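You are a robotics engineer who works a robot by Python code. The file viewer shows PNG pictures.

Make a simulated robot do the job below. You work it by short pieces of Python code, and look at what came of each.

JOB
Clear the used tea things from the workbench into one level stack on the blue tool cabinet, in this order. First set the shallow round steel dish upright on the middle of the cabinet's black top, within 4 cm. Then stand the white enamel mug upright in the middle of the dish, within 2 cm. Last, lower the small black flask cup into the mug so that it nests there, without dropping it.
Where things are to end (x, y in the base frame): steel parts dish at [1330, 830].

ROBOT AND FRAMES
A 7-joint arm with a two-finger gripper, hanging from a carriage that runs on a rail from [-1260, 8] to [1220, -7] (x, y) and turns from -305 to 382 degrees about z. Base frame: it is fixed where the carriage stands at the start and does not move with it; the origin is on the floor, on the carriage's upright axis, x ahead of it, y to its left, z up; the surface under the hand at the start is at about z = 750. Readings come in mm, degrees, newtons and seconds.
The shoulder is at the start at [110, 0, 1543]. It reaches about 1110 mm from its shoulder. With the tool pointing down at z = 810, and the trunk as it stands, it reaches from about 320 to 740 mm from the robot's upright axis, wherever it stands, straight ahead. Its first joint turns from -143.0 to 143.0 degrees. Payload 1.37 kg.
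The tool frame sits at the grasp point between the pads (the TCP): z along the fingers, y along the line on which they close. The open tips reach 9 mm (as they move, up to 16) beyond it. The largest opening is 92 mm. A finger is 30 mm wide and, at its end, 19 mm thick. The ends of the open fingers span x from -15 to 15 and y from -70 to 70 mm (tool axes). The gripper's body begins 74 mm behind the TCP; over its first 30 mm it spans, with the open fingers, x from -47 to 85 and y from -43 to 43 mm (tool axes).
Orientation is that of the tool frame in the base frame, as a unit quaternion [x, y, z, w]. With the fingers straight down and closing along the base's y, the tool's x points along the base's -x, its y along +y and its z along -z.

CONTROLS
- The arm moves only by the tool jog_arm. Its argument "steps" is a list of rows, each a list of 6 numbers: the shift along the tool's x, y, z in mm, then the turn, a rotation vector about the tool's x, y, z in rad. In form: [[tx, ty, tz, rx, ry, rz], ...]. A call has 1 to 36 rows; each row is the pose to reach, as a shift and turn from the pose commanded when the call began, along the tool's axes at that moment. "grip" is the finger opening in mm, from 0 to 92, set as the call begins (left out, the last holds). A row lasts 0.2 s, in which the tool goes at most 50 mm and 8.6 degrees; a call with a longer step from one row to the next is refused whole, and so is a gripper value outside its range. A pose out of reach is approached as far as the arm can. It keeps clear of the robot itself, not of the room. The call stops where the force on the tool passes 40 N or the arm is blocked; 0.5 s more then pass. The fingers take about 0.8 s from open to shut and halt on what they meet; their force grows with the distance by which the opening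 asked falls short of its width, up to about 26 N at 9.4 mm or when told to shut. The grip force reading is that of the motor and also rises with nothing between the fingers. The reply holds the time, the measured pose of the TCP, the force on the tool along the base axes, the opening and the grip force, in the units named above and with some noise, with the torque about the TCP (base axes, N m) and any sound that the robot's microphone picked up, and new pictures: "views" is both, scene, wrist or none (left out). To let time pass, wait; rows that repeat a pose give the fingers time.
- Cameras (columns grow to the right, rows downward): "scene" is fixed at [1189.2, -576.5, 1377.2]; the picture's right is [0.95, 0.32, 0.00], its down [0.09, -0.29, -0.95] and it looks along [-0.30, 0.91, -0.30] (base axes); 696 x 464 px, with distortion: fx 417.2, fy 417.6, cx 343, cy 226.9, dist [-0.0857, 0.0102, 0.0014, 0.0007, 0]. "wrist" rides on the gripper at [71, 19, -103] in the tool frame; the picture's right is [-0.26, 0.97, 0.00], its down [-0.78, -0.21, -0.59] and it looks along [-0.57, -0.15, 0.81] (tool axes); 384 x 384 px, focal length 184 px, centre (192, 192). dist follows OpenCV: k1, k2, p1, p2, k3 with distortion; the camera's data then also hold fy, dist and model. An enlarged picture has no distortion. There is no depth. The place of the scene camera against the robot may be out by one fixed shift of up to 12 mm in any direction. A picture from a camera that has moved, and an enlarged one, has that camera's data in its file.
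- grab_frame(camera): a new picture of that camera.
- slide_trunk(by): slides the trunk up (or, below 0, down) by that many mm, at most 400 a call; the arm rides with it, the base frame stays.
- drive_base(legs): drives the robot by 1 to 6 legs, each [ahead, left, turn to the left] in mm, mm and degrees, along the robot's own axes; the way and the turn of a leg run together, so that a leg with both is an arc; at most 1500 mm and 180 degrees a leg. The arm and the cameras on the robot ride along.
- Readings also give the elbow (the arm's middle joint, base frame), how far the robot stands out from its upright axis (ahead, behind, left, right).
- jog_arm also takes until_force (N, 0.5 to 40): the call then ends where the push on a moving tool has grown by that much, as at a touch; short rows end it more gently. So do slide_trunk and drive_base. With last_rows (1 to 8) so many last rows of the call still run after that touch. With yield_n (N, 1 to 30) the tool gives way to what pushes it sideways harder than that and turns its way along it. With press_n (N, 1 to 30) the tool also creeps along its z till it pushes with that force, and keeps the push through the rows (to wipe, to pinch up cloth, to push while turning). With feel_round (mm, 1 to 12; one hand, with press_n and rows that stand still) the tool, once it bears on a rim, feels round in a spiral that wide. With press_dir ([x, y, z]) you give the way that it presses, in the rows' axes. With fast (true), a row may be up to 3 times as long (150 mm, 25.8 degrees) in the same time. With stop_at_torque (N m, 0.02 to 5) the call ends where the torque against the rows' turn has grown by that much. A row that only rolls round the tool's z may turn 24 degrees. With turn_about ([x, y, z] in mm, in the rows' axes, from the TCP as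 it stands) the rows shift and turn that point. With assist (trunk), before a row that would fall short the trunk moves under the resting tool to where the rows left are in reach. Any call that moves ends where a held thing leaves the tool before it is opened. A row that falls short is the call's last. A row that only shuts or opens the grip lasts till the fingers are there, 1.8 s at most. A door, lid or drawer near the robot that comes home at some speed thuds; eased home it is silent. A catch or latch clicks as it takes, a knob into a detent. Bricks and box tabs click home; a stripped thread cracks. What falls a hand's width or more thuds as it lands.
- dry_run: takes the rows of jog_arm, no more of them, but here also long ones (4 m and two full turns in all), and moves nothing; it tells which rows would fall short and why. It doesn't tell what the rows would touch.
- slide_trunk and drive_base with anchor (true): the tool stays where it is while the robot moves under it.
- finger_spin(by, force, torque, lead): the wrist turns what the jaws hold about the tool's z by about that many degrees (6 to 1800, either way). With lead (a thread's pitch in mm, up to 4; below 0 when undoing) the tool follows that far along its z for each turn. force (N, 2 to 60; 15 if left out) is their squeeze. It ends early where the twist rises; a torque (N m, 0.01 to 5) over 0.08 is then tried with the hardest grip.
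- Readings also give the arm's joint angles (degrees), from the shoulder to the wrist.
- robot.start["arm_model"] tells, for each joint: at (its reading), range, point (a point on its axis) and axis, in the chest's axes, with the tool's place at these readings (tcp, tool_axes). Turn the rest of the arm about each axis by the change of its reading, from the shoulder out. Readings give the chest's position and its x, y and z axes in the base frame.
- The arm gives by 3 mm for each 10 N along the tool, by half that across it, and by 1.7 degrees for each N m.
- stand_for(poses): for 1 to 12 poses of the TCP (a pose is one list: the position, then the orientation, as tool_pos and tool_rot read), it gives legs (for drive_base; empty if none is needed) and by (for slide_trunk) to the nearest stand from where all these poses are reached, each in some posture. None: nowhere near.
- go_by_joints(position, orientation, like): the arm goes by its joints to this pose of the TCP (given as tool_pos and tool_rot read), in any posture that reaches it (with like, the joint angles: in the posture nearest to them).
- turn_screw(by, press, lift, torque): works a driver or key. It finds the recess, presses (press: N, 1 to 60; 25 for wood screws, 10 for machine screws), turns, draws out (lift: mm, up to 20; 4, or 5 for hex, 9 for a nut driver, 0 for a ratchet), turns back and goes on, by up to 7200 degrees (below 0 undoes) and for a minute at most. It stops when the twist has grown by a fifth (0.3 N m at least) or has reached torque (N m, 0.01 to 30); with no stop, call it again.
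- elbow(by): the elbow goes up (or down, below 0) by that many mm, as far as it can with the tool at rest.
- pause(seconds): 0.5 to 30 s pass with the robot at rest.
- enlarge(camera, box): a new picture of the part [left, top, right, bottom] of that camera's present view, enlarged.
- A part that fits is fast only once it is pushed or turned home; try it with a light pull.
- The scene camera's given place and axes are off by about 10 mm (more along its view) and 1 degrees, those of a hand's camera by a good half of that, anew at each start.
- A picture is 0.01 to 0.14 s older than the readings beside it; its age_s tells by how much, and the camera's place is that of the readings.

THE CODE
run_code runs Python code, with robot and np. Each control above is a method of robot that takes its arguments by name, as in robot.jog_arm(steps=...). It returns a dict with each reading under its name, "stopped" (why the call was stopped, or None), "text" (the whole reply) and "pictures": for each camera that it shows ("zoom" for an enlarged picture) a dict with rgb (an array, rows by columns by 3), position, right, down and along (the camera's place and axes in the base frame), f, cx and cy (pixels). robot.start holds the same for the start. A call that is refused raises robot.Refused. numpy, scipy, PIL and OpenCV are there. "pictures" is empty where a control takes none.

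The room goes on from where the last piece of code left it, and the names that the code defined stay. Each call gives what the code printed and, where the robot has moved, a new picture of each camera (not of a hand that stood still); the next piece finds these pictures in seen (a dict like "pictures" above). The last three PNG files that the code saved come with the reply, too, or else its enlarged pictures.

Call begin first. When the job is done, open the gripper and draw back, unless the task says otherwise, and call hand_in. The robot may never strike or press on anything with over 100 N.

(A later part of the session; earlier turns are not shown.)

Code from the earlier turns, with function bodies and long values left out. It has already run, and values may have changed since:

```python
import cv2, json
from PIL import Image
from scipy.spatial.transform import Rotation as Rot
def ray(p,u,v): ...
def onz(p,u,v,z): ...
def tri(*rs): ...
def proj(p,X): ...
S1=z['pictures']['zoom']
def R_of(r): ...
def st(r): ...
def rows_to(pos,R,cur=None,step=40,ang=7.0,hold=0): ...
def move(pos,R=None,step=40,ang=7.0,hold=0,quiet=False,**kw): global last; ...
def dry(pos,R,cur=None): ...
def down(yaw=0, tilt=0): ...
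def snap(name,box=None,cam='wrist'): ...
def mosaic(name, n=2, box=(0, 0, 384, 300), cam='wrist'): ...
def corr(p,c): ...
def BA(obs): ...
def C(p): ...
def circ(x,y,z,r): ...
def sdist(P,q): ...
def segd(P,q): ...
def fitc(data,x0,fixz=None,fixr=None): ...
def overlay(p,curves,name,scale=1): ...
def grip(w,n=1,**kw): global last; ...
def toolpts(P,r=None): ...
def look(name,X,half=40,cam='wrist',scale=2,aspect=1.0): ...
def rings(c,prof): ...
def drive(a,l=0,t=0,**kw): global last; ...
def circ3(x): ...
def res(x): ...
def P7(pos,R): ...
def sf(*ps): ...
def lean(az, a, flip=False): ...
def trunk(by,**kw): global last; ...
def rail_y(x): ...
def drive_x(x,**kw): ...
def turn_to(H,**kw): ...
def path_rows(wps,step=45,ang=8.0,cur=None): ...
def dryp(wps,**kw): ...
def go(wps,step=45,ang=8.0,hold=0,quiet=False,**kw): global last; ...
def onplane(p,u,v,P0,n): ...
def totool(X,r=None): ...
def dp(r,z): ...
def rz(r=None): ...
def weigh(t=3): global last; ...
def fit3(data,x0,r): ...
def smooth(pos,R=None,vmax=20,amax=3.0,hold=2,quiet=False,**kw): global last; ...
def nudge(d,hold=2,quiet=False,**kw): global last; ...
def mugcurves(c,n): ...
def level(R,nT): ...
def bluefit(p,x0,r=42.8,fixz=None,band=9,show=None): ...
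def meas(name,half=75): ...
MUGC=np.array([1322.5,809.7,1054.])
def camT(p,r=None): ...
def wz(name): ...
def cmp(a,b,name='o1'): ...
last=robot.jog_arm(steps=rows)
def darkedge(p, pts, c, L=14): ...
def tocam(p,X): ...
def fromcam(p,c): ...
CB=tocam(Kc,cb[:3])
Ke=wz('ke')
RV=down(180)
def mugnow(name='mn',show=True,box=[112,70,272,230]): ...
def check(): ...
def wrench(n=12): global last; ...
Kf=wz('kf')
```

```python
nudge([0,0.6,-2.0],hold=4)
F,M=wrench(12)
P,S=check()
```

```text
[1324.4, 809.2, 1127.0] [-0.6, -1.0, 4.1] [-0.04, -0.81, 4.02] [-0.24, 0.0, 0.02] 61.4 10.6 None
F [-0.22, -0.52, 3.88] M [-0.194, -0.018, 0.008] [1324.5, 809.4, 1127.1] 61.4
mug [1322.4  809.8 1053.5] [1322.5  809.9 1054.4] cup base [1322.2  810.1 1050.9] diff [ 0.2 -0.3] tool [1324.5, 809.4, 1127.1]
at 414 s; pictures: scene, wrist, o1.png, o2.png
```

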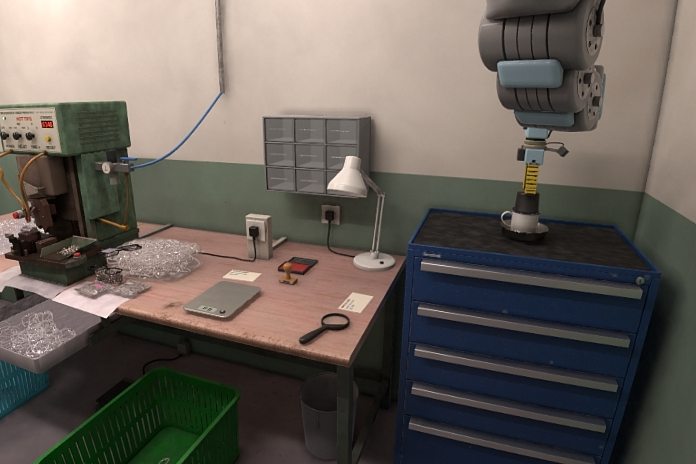

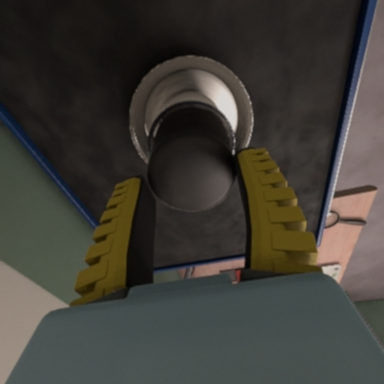

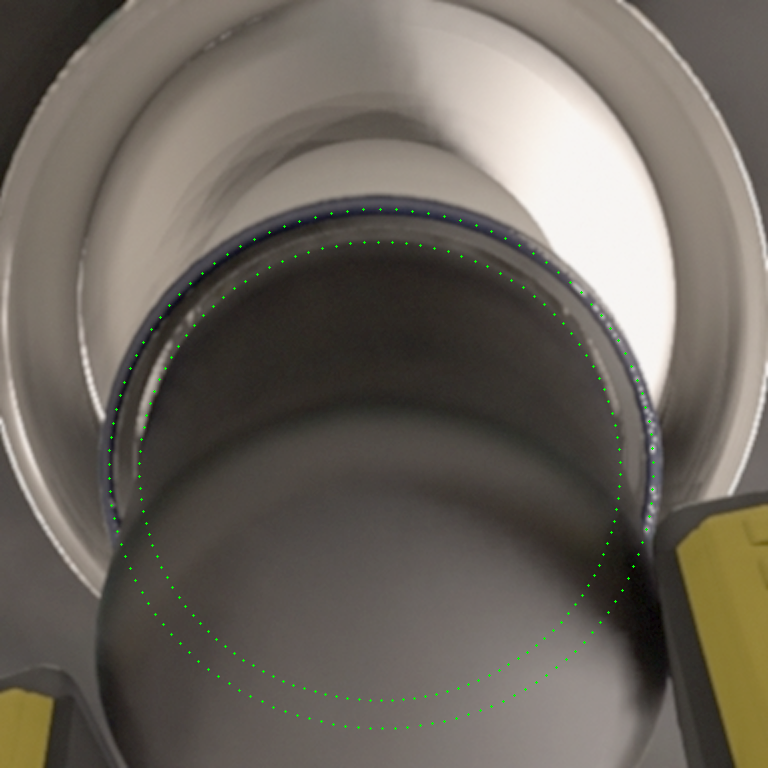

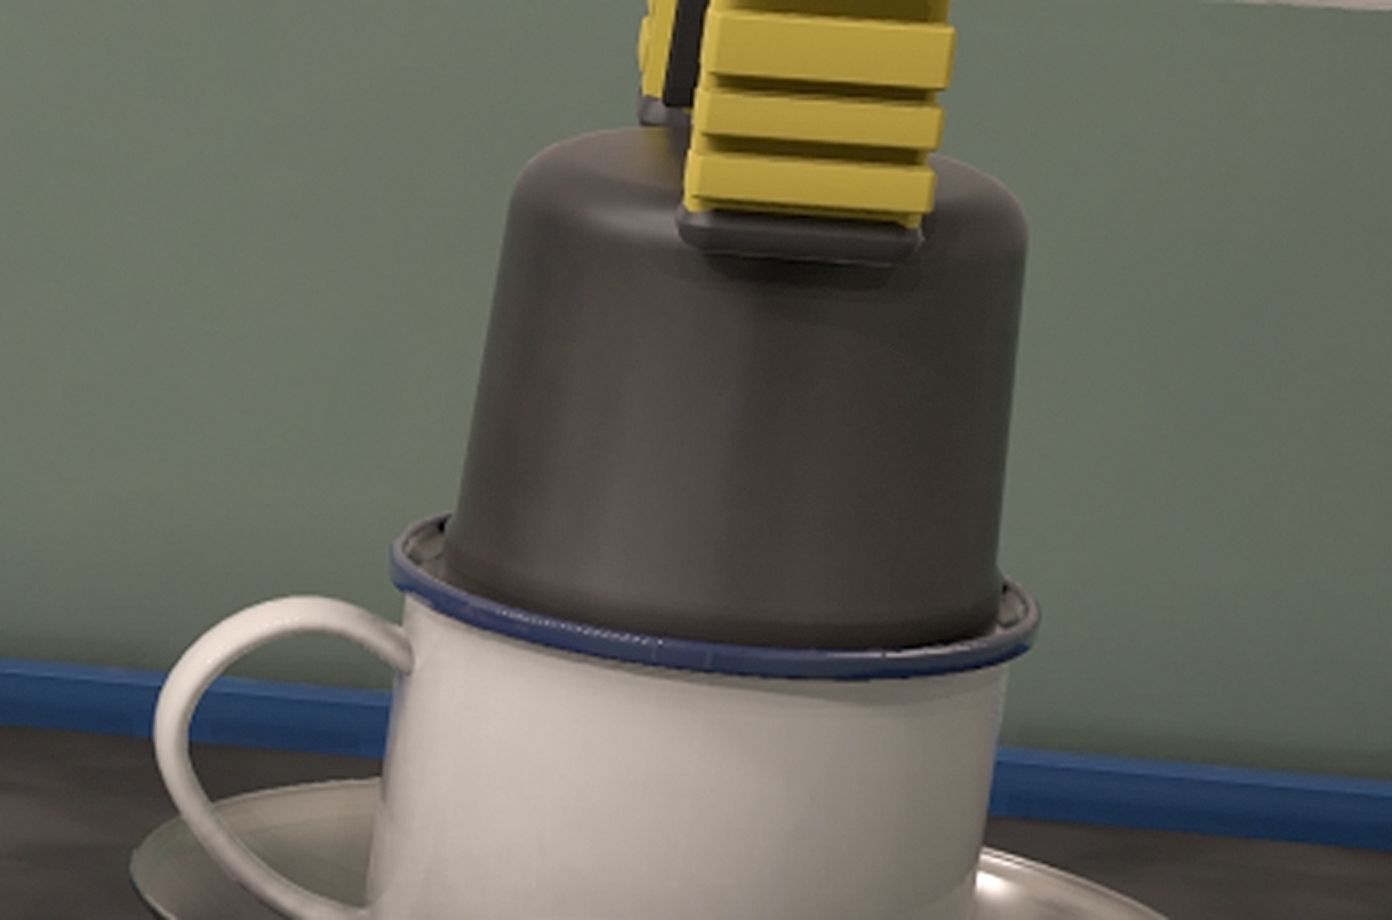

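```python
LOG=[]
def align(show=False):
    P=mugnow(box=[132,70,252,190]);cbw=fromcam(P,CB);x=bluefit(P,[cbw[0],cbw[1],1053.5]);return cbw-x,x
def probe(dx,dy,up=3.0,depth=6.0,f=3.0):
    nudge([dx,dy,up],hold=3,quiet=True)
    a0,_=align()
    nudge([0,0,-depth],step=0.8,hold=0,until_force=f,quiet=True)
    stopped=last['stopped'] is not None
    F,M=wrench(10);a,x=align();Fz=F[2]+0.52
    cy=(M[0]-0.076*F[1])/max(Fz,.3)*1000;cx=-(M[1]+0.076*F[0])/max(Fz,.3)*1000
    print('above',np.round(a0,2).tolist(),'in touch',np.round(a,2).tolist(),'mug',x,'stopped',stopped,'Fz',round(Fz,2),'contact xy',round(cx),round(cy))
    LOG.append((a,F,M));return stopped
probe(0,1.0)
```

```text
[1323.2, 809.1, 1126.1] [-0.9, -0.3, 0.7] None [0.03, -0.01, 0.0] 61.4 8.9 stopped in row 5: the force on the tool changed by as much as was asked; the commanded pose now lies on the row's line, as far along as the tool got
F [0.34, -0.34, 0.72] M [0.015, 0.005, 0.006] [1323.1, 809.1, 1126.1] 61.4
above [-1.16, 0.95, -1.12] in touch [-0.59, 1.22, -2.56] mug [1322.5  809.3 1053.3] stopped True Fz 1.24 contact xy -25 33
at 422 s; pictures: scene, wrist, 532_zoom.png, 544_zoom.png
```

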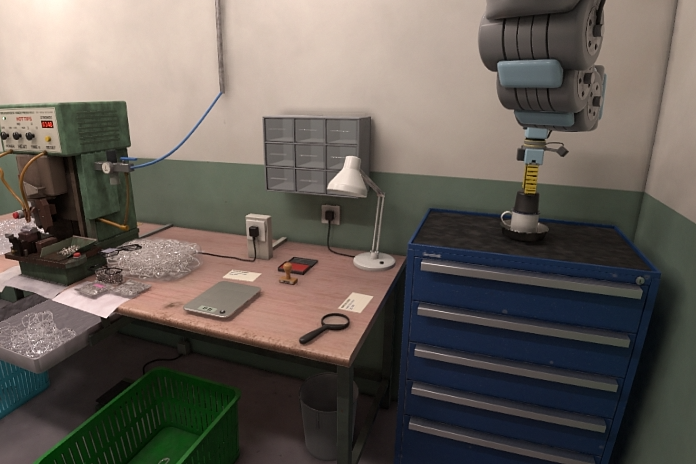

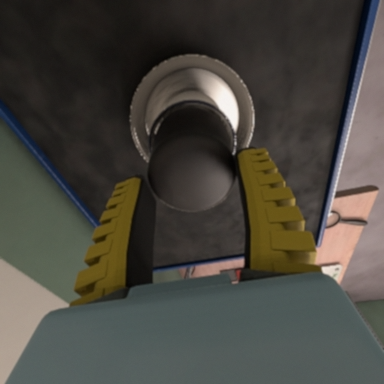

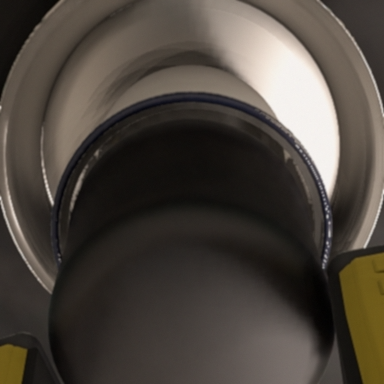

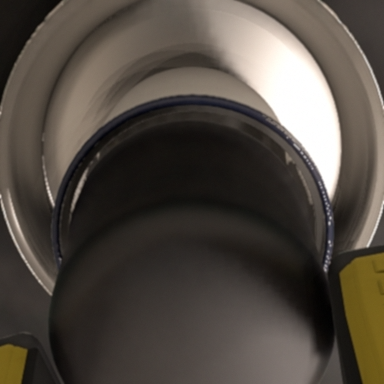

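```python
PIV=np.array([-1.5,0,75.])
def pivot(rv_deg,d=(0,0,0),piv=PIV,n=6,hold=3,**kw):
    # turn (base axes, degrees) about a point given in tool axes, and shift (base axes)
    global last
    R0=R_of(last);rv=R0.inv().apply(np.radians(rv_deg));dd=R0.inv().apply(np.array(d,float));rows=[]
    for i in range(1,n+1):
        k=i/n;t=piv-Rot.from_rotvec(rv*k).apply(piv)+dd*k;rows.append([float(x) for x in np.r_[t,rv*k]])
    rows+=[rows[-1]]*hold
    last=robot.jog_arm(steps=rows,**kw)
    print(last['tool_pos'],'tilt',np.degrees((R_of(last)*RV.inv()).as_rotvec()),last['contact_force'],last.get('mean force'),last['opening'],last['stopped']);return last
nudge([0.4,0,6],hold=2)
pivot([4,0,0],[0,0.8,0])
a,x=align();print(a)
```

```text
[1324.7, 810.0, 1132.9] [0.1, -0.4, -0.3] [-0.25, -0.23, -0.76] [-0.03, 0.01, 0.0] 61.4 9.1 None
[1324.0, 806.0, 1131.5] tilt [4.2 0.5 0. ] [-0.2, -1.0, -1.0] [-0.13, 0.0, -0.6] 61.4 None
[-0.5  1.7  0.9]
at 425 s; pictures: scene, wrist, 548_zoom.png
```

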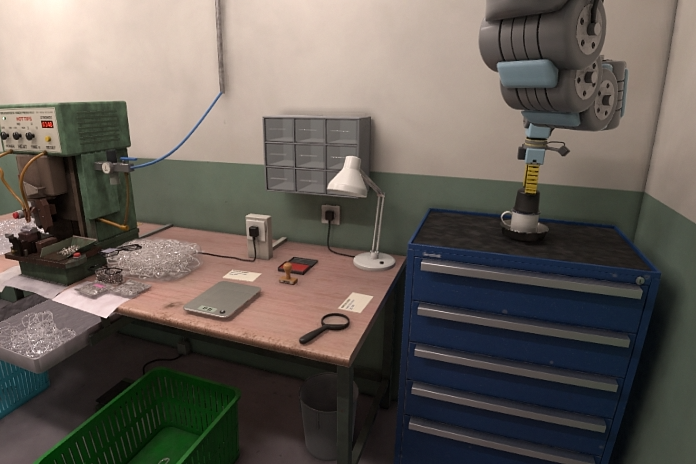

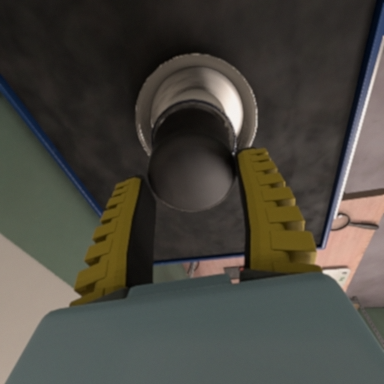

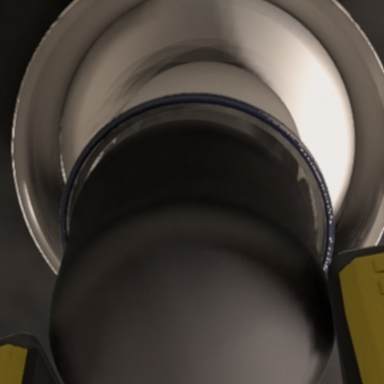

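```python
def state(n=8):
    F,M=wrench(n);a,x=align();Fz=F[2]+0.52
    cy=(M[0]-0.076*F[1])/max(Fz,.3)*1000;cx=-(M[1]+0.076*F[0])/max(Fz,.3)*1000
    print('  cup-mug',np.round(a,2).tolist(),'mug',x,'Fz',round(Fz,2),'contact xy',round(cx),round(cy))
nudge([0,0.5,-7],step=0.8,hold=0,until_force=2.0);state()
nudge([0,-2.5,0],step=0.5,hold=3);state()
nudge([0,0,-5],step=0.8,hold=0,until_force=2.0);state()
P,S=check()
```

```text
[1324.5, 806.9, 1125.7] [-1.0, 0.1, -0.1] None [-0.06, -0.03, -0.02] 61.4 8.9 None
F [-0.18, -0.52, 0.1] M [-0.022, 0.002, 0.005] [1324.3, 806.7, 1125.7] 61.4
  cup-mug [-1.08, 1.13, -4.08] mug [1323.2  810.4 1053.9] Fz 0.62 contact xy 18 27
[1324.8, 802.8, 1125.9] [0.3, 0.0, -0.7] [0.28, 0.23, -0.33] [-0.01, -0.03, 0.0] 61.4 9.1 None
F [0.15, 0.05, -0.44] M [0.004, 0.009, -0.01] [1324.7, 802.8, 1125.9] 61.4
  cup-mug [-1.72, 0.19, -4.69] mug [1322.1  808.6 1054.2] Fz 0.08 contact xy -68 1
[1324.0, 802.0, 1120.2] [0.4, 0.1, -0.6] None [0.01, 0.0, -0.01] 61.4 8.4 None
F [-0.01, 0.01, -0.64] M [0.01, -0.001, -0.005] [1323.9, 802.0, 1120.3] 61.0
  cup-mug [-1.43, 0.42, -8.95] mug [1322.5  807.7 1053.1] Fz -0.12 contact xy 7 31
mug [1322.5  807.7 1053.5] [1322.4  807.8 1052.6] cup base [1321.1  808.1 1044.2] diff [ 1.5 -0.4] tool [1323.9, 802.0, 1120.3]
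at 442 s; pictures: scene, wrist, o1.png, o2.png
```

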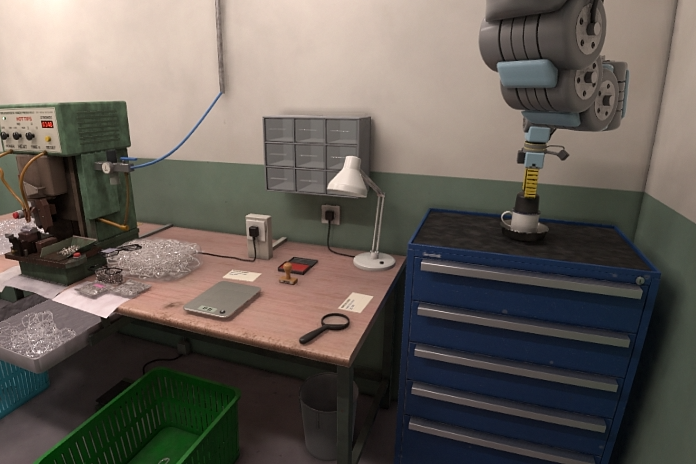

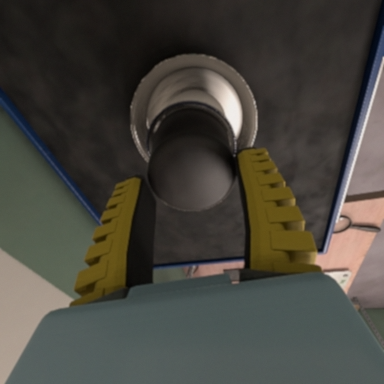

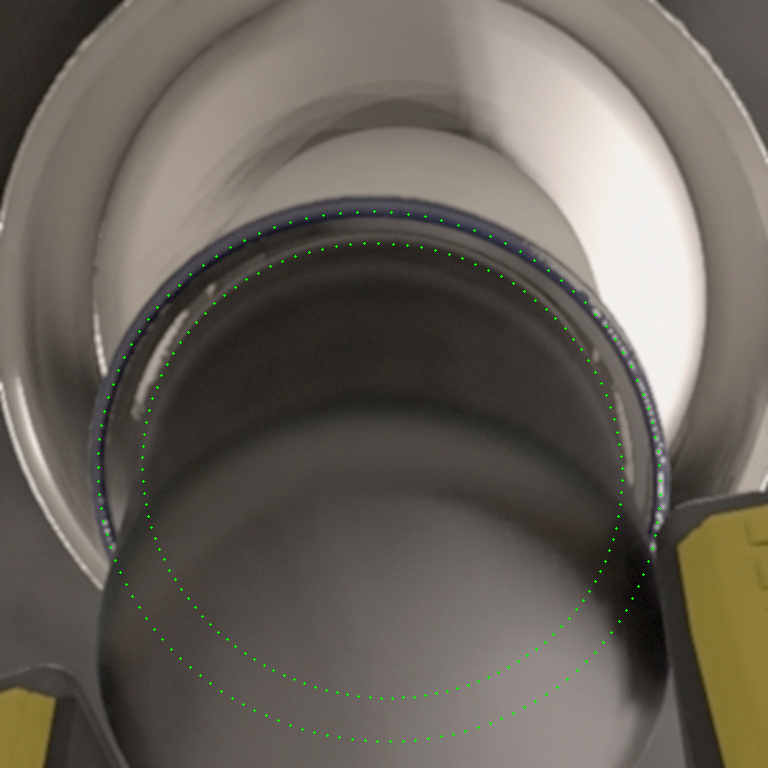

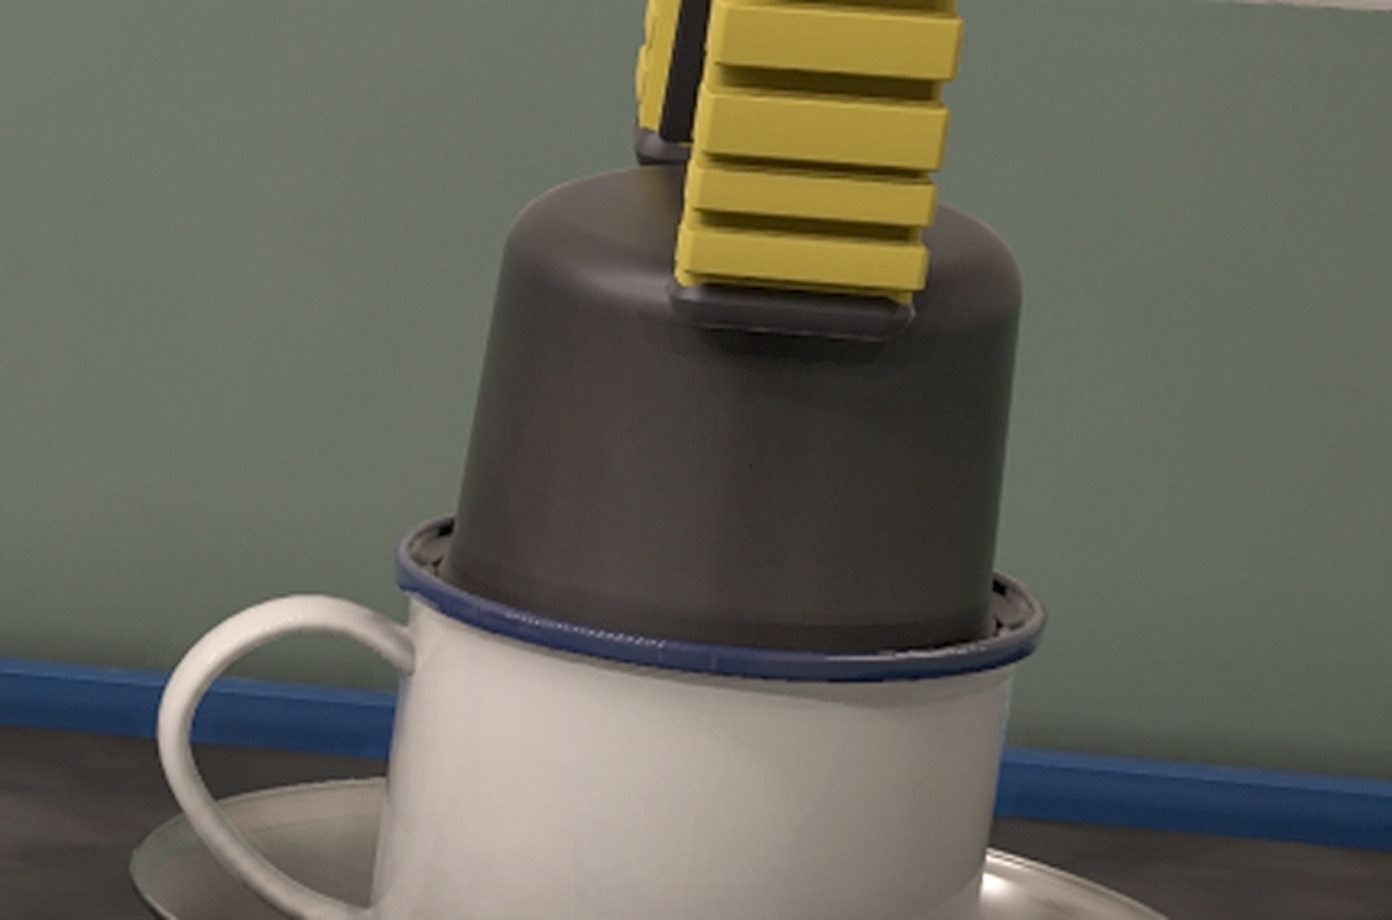

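```python
tl=np.degrees((R_of(last)*RV.inv()).as_rotvec());print(tl)
pivot([-tl[0],0,0],[0.3,0.3,-3],n=8,until_force=3.0)
state(4)
nudge([0,0,-20],step=1.5,hold=2,until_force=2.5);state(4)
P,S=check()
```

```text
[4.2 0.3 0. ]
[1323.7, 808.1, 1117.4] tilt [ 0.2 -0.1 -0.1] [0.7, -0.7, -0.6] [-0.39, 0.26, -0.28] 61.0 None
F [-0.1, -0.0, -0.43] M [-0.008, -0.012, -0.008] [1323.6, 808.1, 1117.4] 61.0
  cup-mug [-1.31, 1.16, -12.53] mug [1324.6  809.5 1053.3] Fz 0.09 contact xy 68 -24
[1325.4, 808.0, 1097.8] [0.3, 0.2, -0.4] [0.36, 0.06, -0.27] [-0.04, 0.03, 0.0] 61.0 9.1 None
F [-0.03, 0.1, -0.36] M [-0.008, 0.008, 0.0] [1325.4, 807.9, 1097.8] 61.0
  cup-mug [-1.31, 0.67, -32.77] mug [1322.2  808.4 1054.3] Fz 0.16 contact xy -17 -50
mug [1322.1  808.5 1053.5] [1322.3  808.4 1054.4] cup base [1320.9  809.  1021.5] diff [ 1.2 -0.5] tool [1325.4, 807.9, 1097.8]
at 452 s; pictures: scene, wrist, o1.png, o2.png
```

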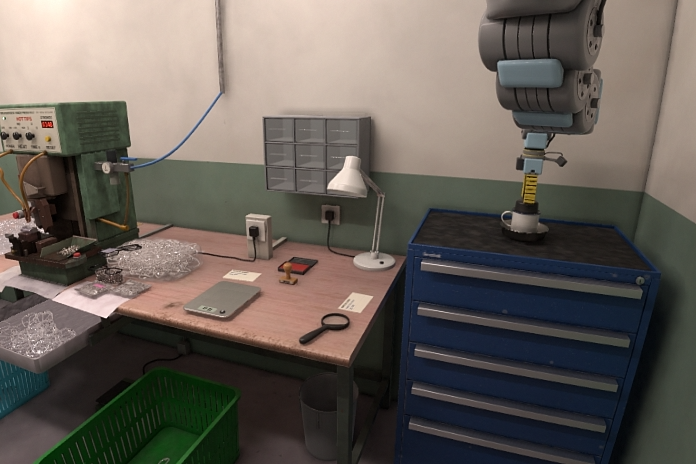

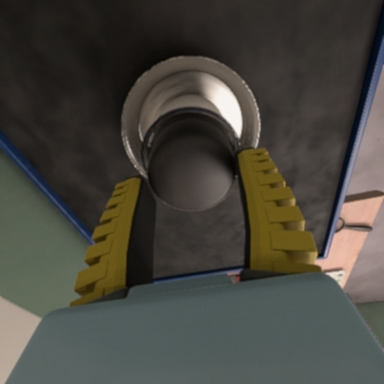

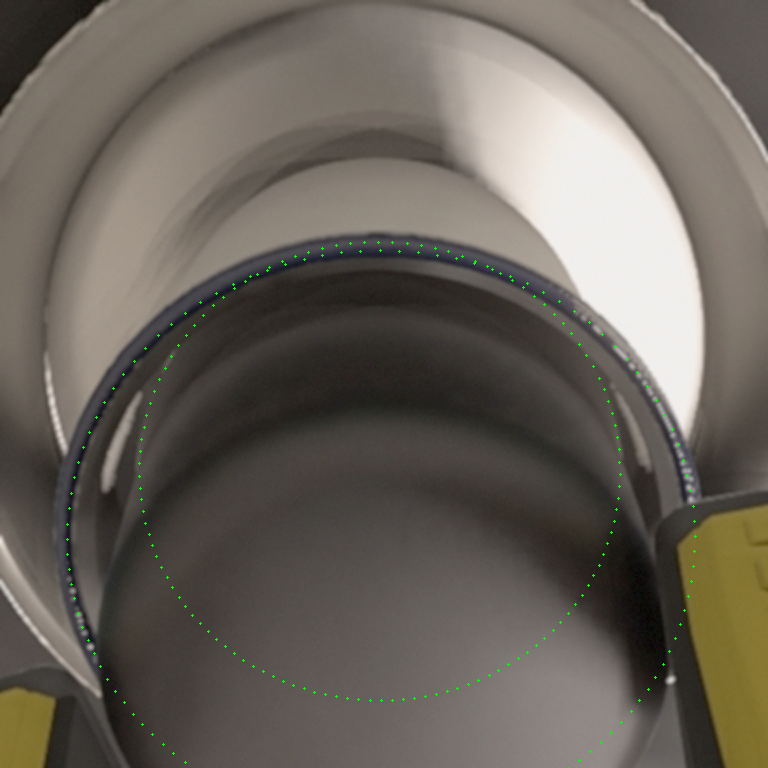

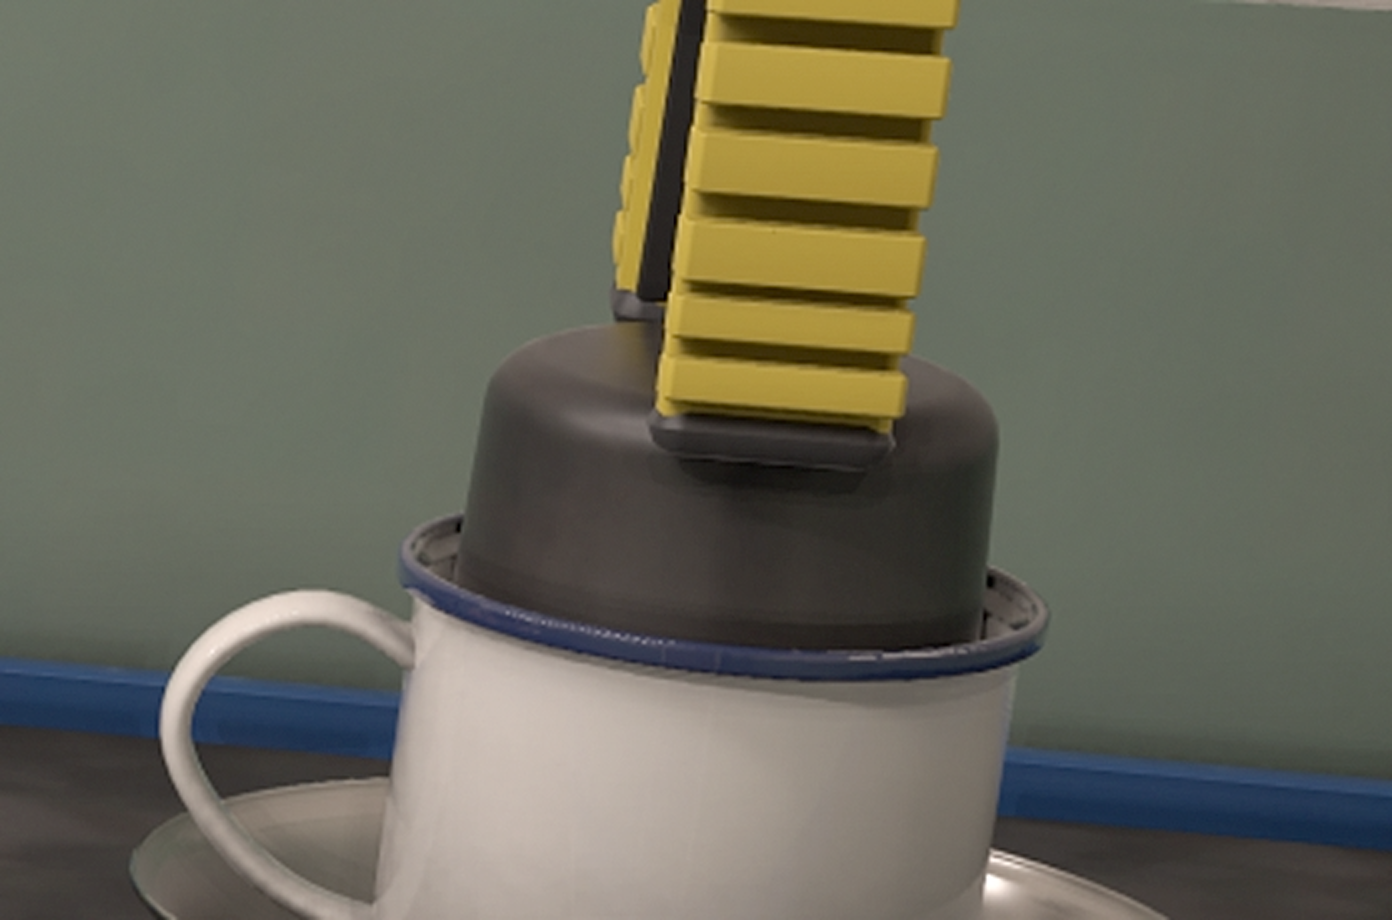

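```python
nudge([0.3,0,-22],step=1.5,hold=2,until_force=2.5);state(3)
nudge([0,0,-12],step=0.7,hold=0,until_force=1.8);state(8)
P,S=check()
```

```text
[1323.8, 808.5, 1075.4] [0.7, -0.1, -0.3] [0.12, 0.12, -0.62] [0.01, 0.01, 0.0] 61.0 9.3 None
F [0.08, 0.18, -0.66] M [0.0, -0.007, -0.007] [1323.9, 808.5, 1075.4] 61.0
  cup-mug [-1.89, 0.67, -54.94] mug [1323.2  808.2 1055.2] Fz -0.14 contact xy 1 -46
[1325.2, 808.7, 1069.7] [-0.5, -0.5, 0.0] None [-0.03, 0.03, -0.02] 61.0 9.0 stopped in row 10: the force on the tool changed by as much as was asked; the commanded pose now lies on the row's line, as far along as the tool got
F [-0.12, 0.13, 0.54] M [-0.044, 0.003, -0.016] [1325.2, 808.7, 1069.7] 61.0
  cup-mug [-1.33, 0.63, -59.48] mug [1322.2  808.3 1052.5] Fz 1.06 contact xy 7 -51
mug [1322.5  808.1 1053.5] [1322.3  808.3 1052.6] cup base [1320.9  808.9  993. ] diff [ 1.6 -0.9] tool [1325.2, 808.7, 1069.7]
at 464 s; pictures: scene, wrist, o1.png, o2.png
```

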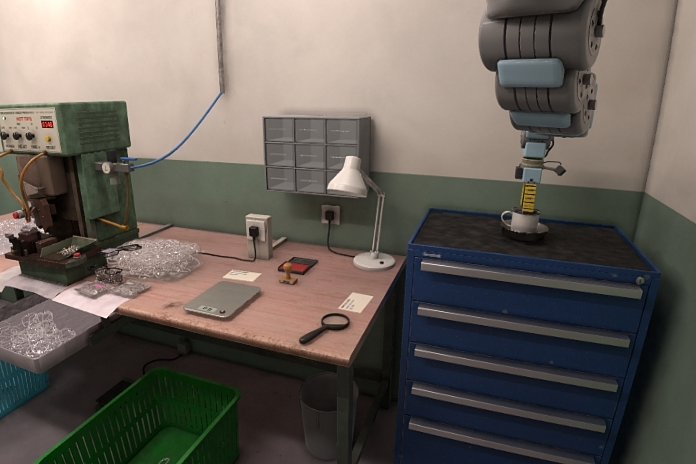

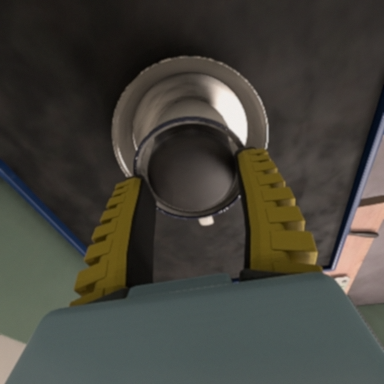

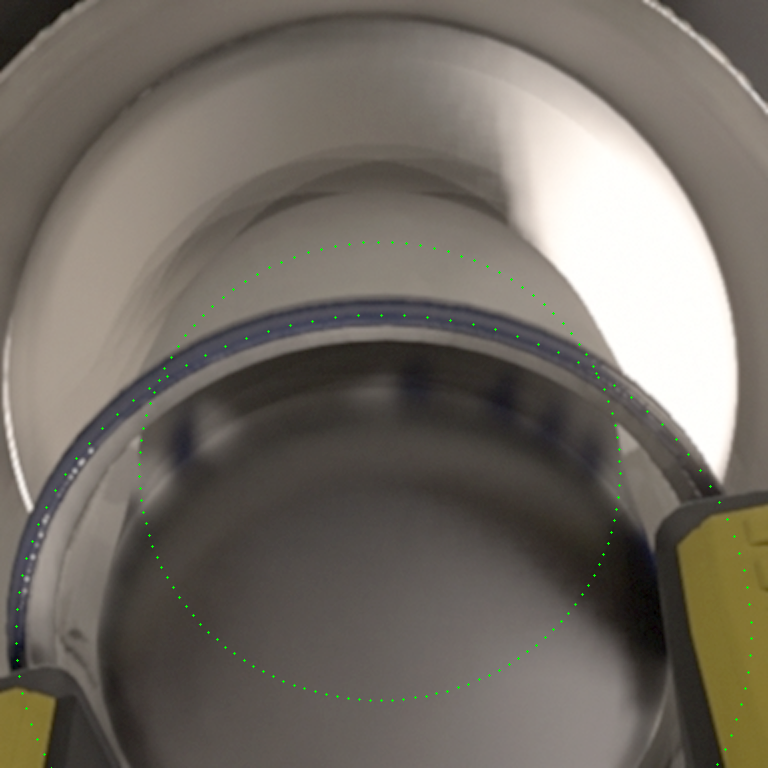

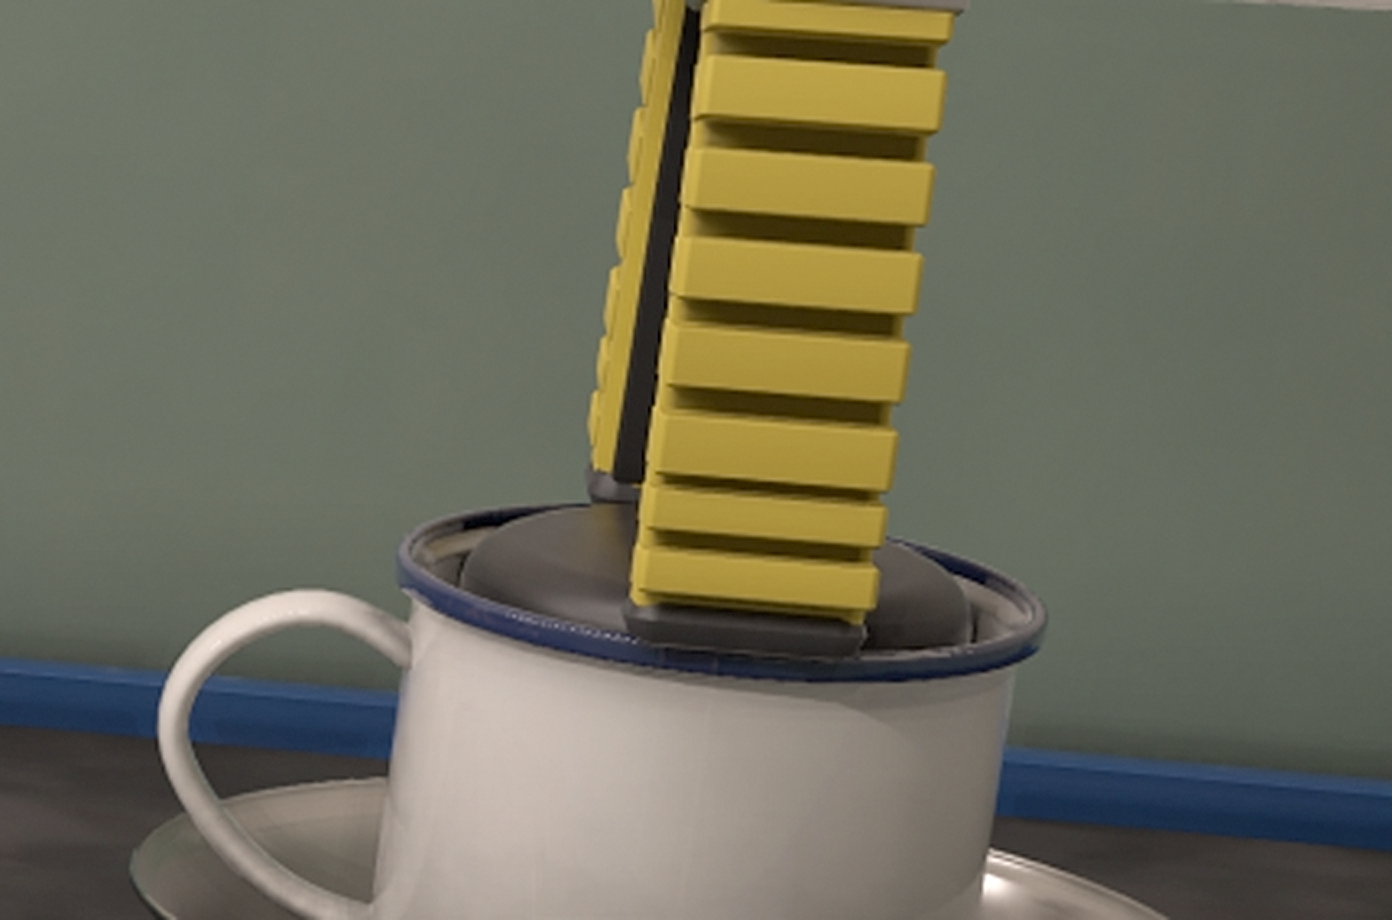

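```python
grip(64,6);print(last['text'])
grip(70,4);print(last['opening'],last['mean force'],[l for l in last['text'].split('\n') if 'sound' in l.lower()])
nudge([0,0,30],step=4)
weigh(2)
FA=look('fa',[1323,808,1040],80,'wrist',2)
FS=look('fs',[1323,808,1020],50,'scene',2)
```

```text
clock: 465.1
tool_pos: [1325.2, 808.6, 1069.6]
tool_rot: [1.0, -0.001, 0.001, -0.002]
contact_force: [0.2, 0.2, 0.2]
mean force: [0.18, 0.14, 0.09]
moment: [-0.04, -0.02, 0.0]
opening: 64.7
grasp_force: 2.0
joint angles: [11.0, 29.6, -11.9, 0.1, -0.4, -29.7, -90.5]
elbow: [1324.6, 584.9, 1380.3]
joints allow a turn about the tool's z of: [270.0, -80.0]
trunk travel left (down, up): [-396.0, 185.0]
robot x, y, heading: [1212.2, -6.2, 76.7]
stands out: [879.0, 140.0, 134.0, 100.0]
chest position: [1215.2, -7.2, 1478.9]
chest axes: [[0.2299, 0.9732, 0.0], [-0.9732, 0.2299, 0.0], [0.0, 0.0, 1.0]]
70.2 [-0.07, -0.31, -0.14] []
[1325.6, 809.2, 1100.5] [-1.4, 0.5, -0.1] [-0.12, 0.09, -0.06] [0.02, -0.01, -0.03] 70.2 1.5 None
{'contact_force': [0.1, 0.3, -0.1], 'mean force': [0.14, -0.01, -0.13], 'moment': [0.07, 0.03, -0.01], 'opening': 70.2, 'grasp_force': 2.2}
at 470 s; pictures: scene, wrist, fa.png, fs.png
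```

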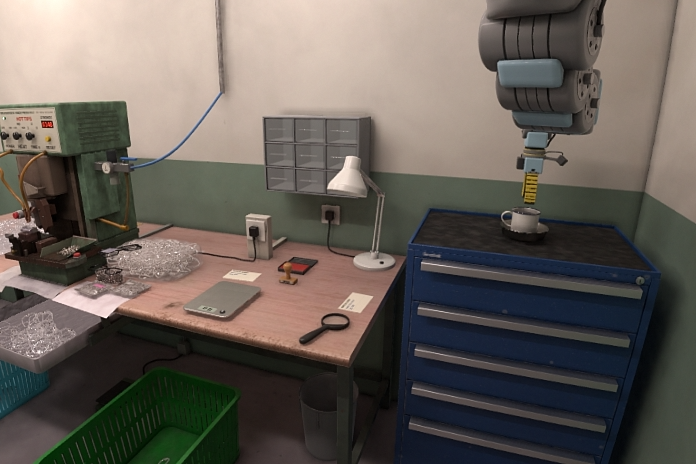

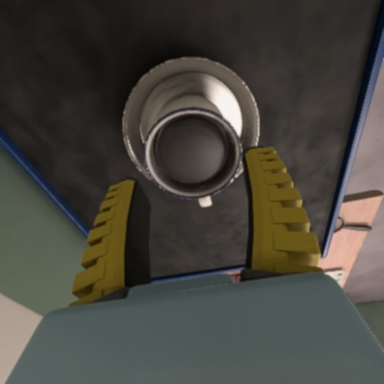

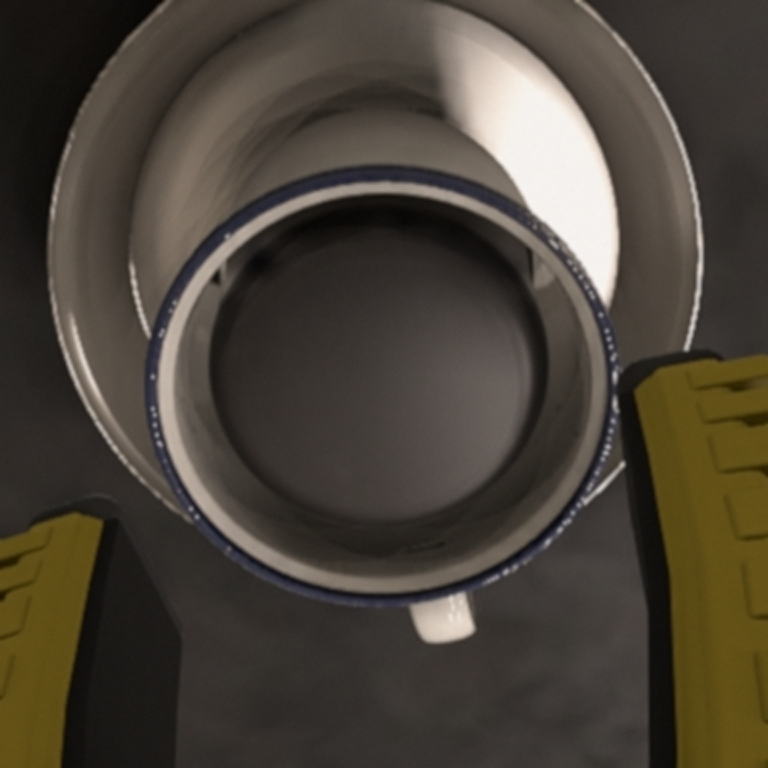

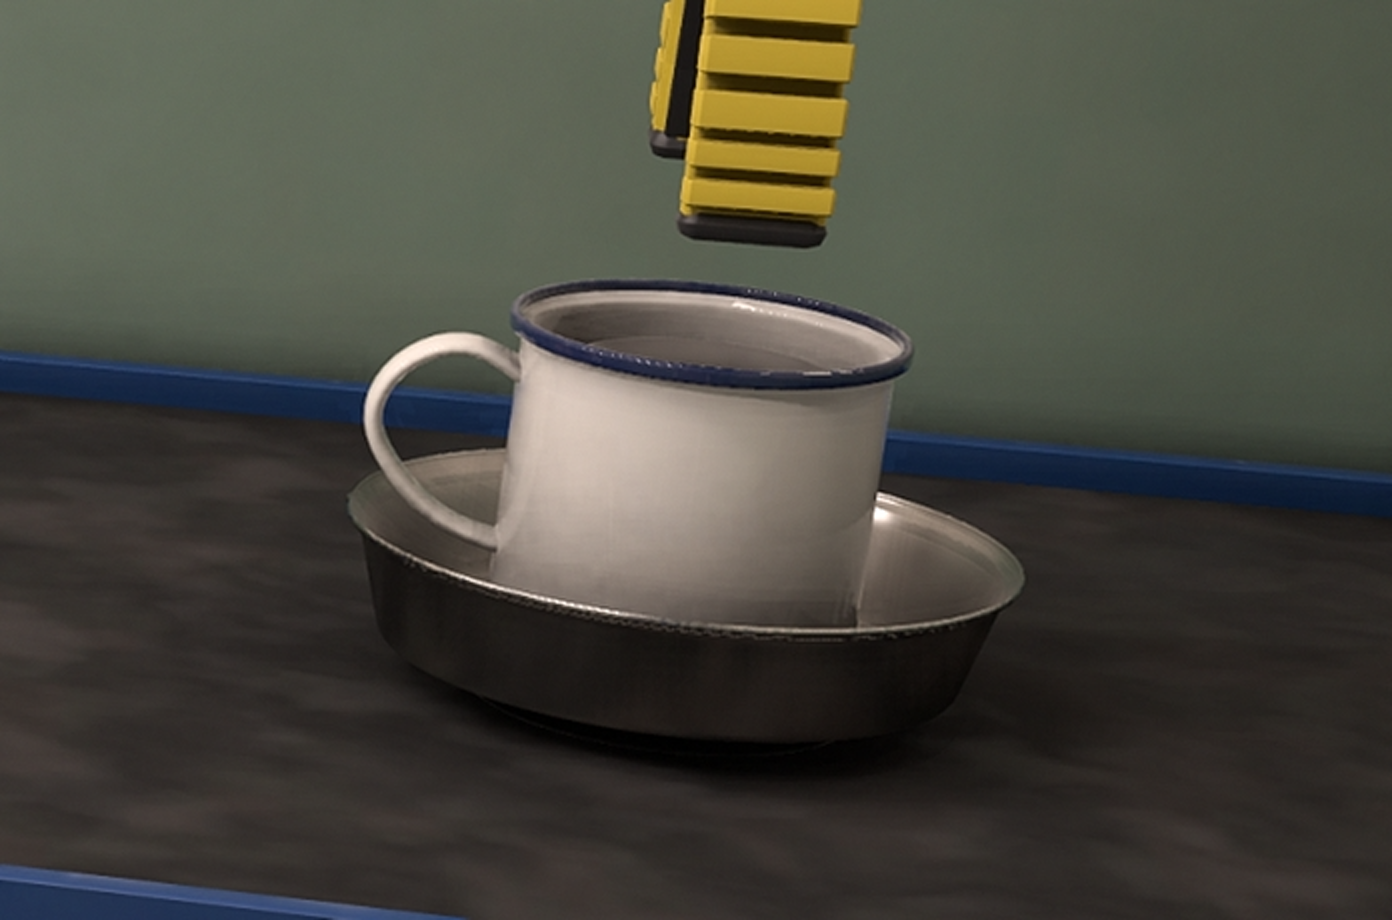

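```python
m=bluefit(FA,MUGC)
d=fitc([(FA,[(48,250),(75,120),(160,3),(590,5),(665,100),(704,250),(690,345),(100,430),(185,520)])],[1323,810,1003,74.5],fixr=74.5)
c=fitc([(FA,[(209,365),(250,470),(380,524),(510,470),(549,370)])],[1323,808,1038,33.7],fixr=33.7)
print('mug',m,'dish off spot',np.hypot(d[0]-1330,d[1]-830),'mug off dish',np.hypot(*(m[:2]-d[:2])),'cup off mug',np.hypot(*(c[:2]-m[:2])))
nudge([0,-15,50],step=15,grip=92)
trunk(110)
smooth([1310,745,1250],RV)
drive_x(1000)
turn_to(50)
pause=robot.pause(seconds=3)
E=snap('end',[150,230,390,370],'scene')
g=lambda p:cv2.cvtColor(p['rgb'],cv2.COLOR_RGB2GRAY)
Image.fromarray(cv2.resize(np.dstack([g(S1),g(E),g(E)]),None,fx=2,fy=2)).save('o1.png')
FS=look('fs',[1323,808,1020],60,'scene',1)
```

```text
[1322.4  810.  1003.7   74.5] res [-1.2 -0.4  1.4  0.1 -0.6  0.4 -0.2 -0.1  1.2  0. ]
[1323.1  809.  1039.3   33.7] res [ 0.   0.3 -1.2  1.6 -0.4 -0. ]
mug [1322.3  808.8 1053.9] dish off spot 21.432958759153887 mug off dish 1.1518310151371123 cup off mug 0.8640887845307368
[1324.8, 795.2, 1150.3] [0.2, 0.0, -1.3] [-0.41, -0.56, 0.12] [0.0, -0.01, 0.01] 91.5 0.0 None
{'clock': 473.6, 'tool_pos': [1324.8, 795.4, 1260.3], 'tool_rot': [1.0, -0.001, 0.001, -0.002], 'contact_force': [0.5, -0.4, -0.8], 'moment': [0.0, 0.03, 0.01], 'opening': 91.5, 'grasp_force': 0.0, 'joint angles': [23.7, 31.9, -20.3, 0.9, 3.8, -32.6, -86.1], 'elbow': [1341.1, 563.5, 1540.9], 'robot x, y, heading': [1212.2, -6.2, 76.7], 'trunk travel left (down, up)': [-506.0, 75.0], 'stopped': None}
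{'clock': 475.2, 'tool_pos': [1308.3, 743.4, 1250.2], 'tool_rot': [1.0, 0.0, -0.002, 0.002], 'contact_force': [-0.3, 0.0, 0.1], 'moment': [-0.01, 0.03, -0.02], 'opening': 91.5, 'grasp_force': 0.0, 'joint angles': [42.4, 31.3, -32.9, 1.9, 3.8, -33.1, -79.4], 'elbow': [1352.5, 522.4, 1526.9], 'robot x, y, heading': [1212.2, -6.2, 76.7], 'trunk travel left (down, up)': [-506.0, 75.0], 'stopped': None}
{'clock': 477.0, 'tool_pos': [1095.4, 745.3, 1251.3], 'tool_rot': [1.0, 0.0, -0.002, 0.002], 'contact_force': [-0.2, 1.1, 0.3], 'moment': [0.01, -0.02, -0.02], 'opening': 91.5, 'grasp_force': 0.2, 'joint angles': [42.4, 31.3, -32.9, 1.9, 3.8, -33.1, -79.4], 'elbow': [1137.5, 525.7, 1528.5], 'robot x, y, heading': [998.3, -3.7, 76.7], 'trunk travel left (down, up)': [-506.0, 75.0], 'stopped': None}
{'clock': 478.9, 'tool_pos': [1421.4, 623.2, 1251.6], 'tool_rot': [0.973, -0.229, -0.003, 0.002], 'contact_force': [-0.1, 0.0, -0.3], 'moment': [0.02, 0.01, -0.01], 'opening': 91.5, 'grasp_force': 0.0, 'joint angles': [42.4, 31.3, -32.9, 1.9, 3.8, -33.1, -79.4], 'elbow': [1360.0, 406.0, 1527.4], 'robot x, y, heading': [997.2, -2.7, 50.5], 'trunk travel left (down, up)': [-506.0, 75.0], 'stopped': None}
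at 482 s; pictures: scene, wrist, o1.png, fs.png
```

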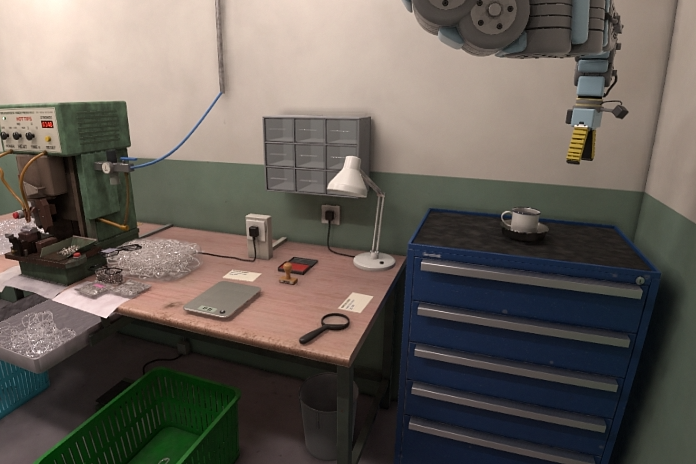

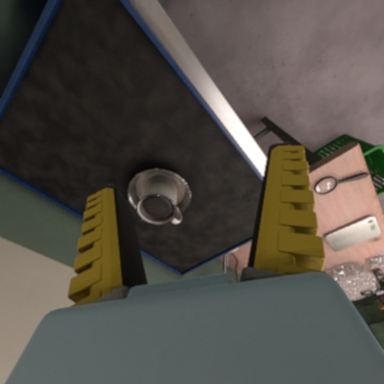

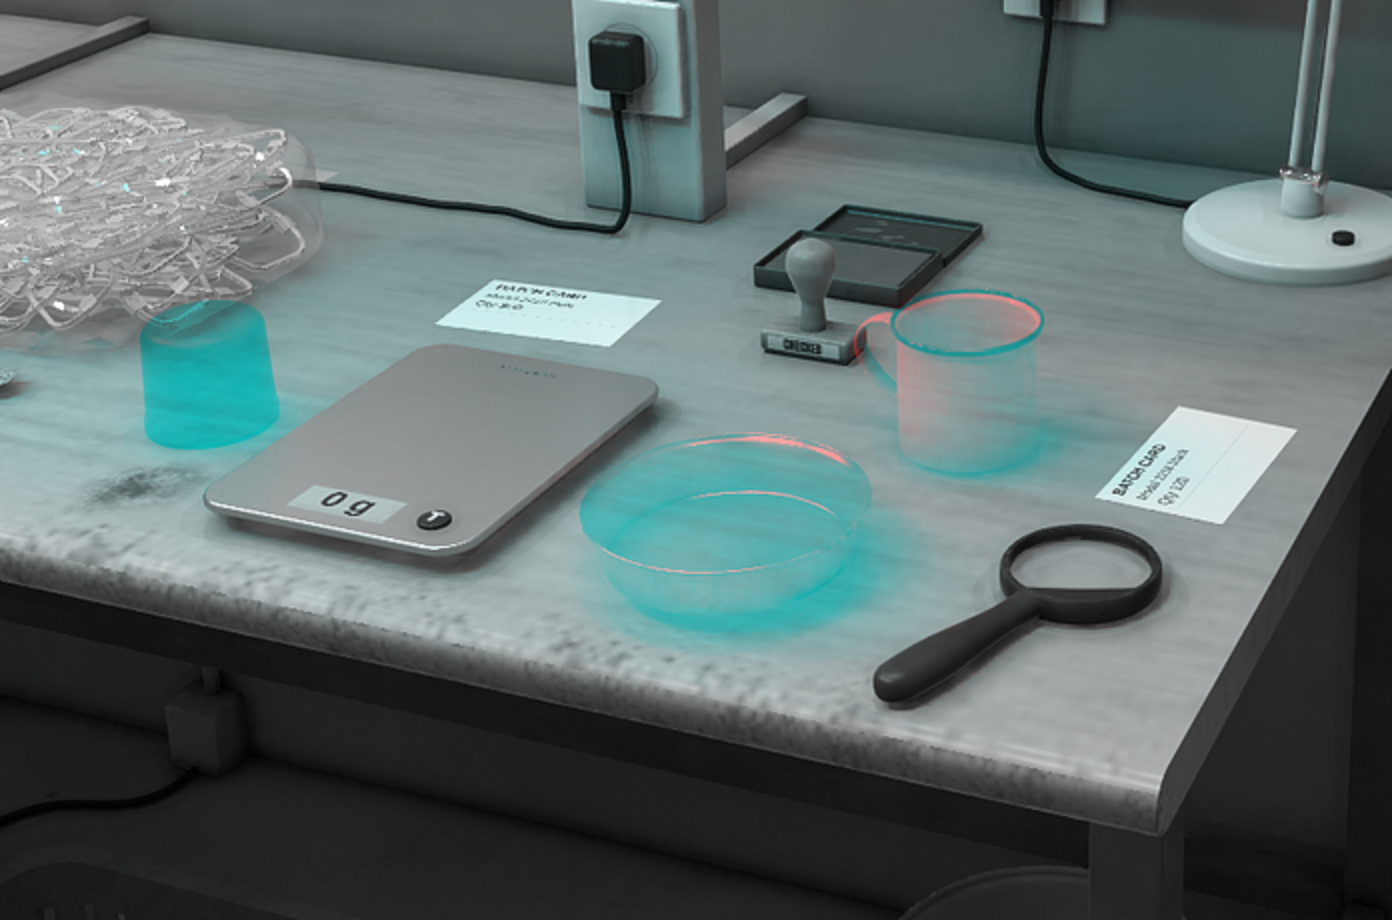

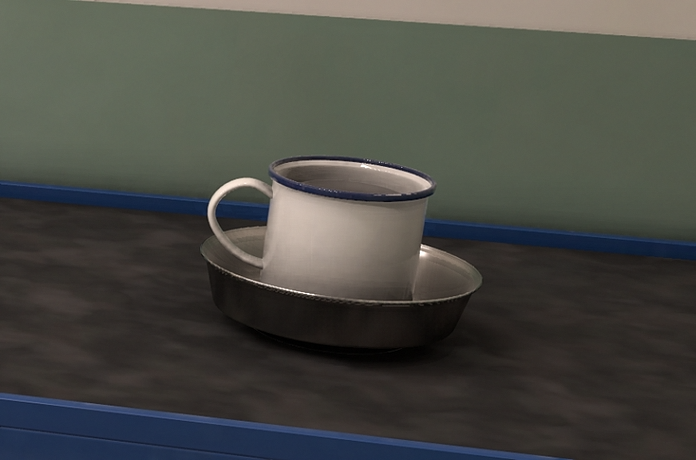

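Request:
hand_in()

```text
Handed in.
```

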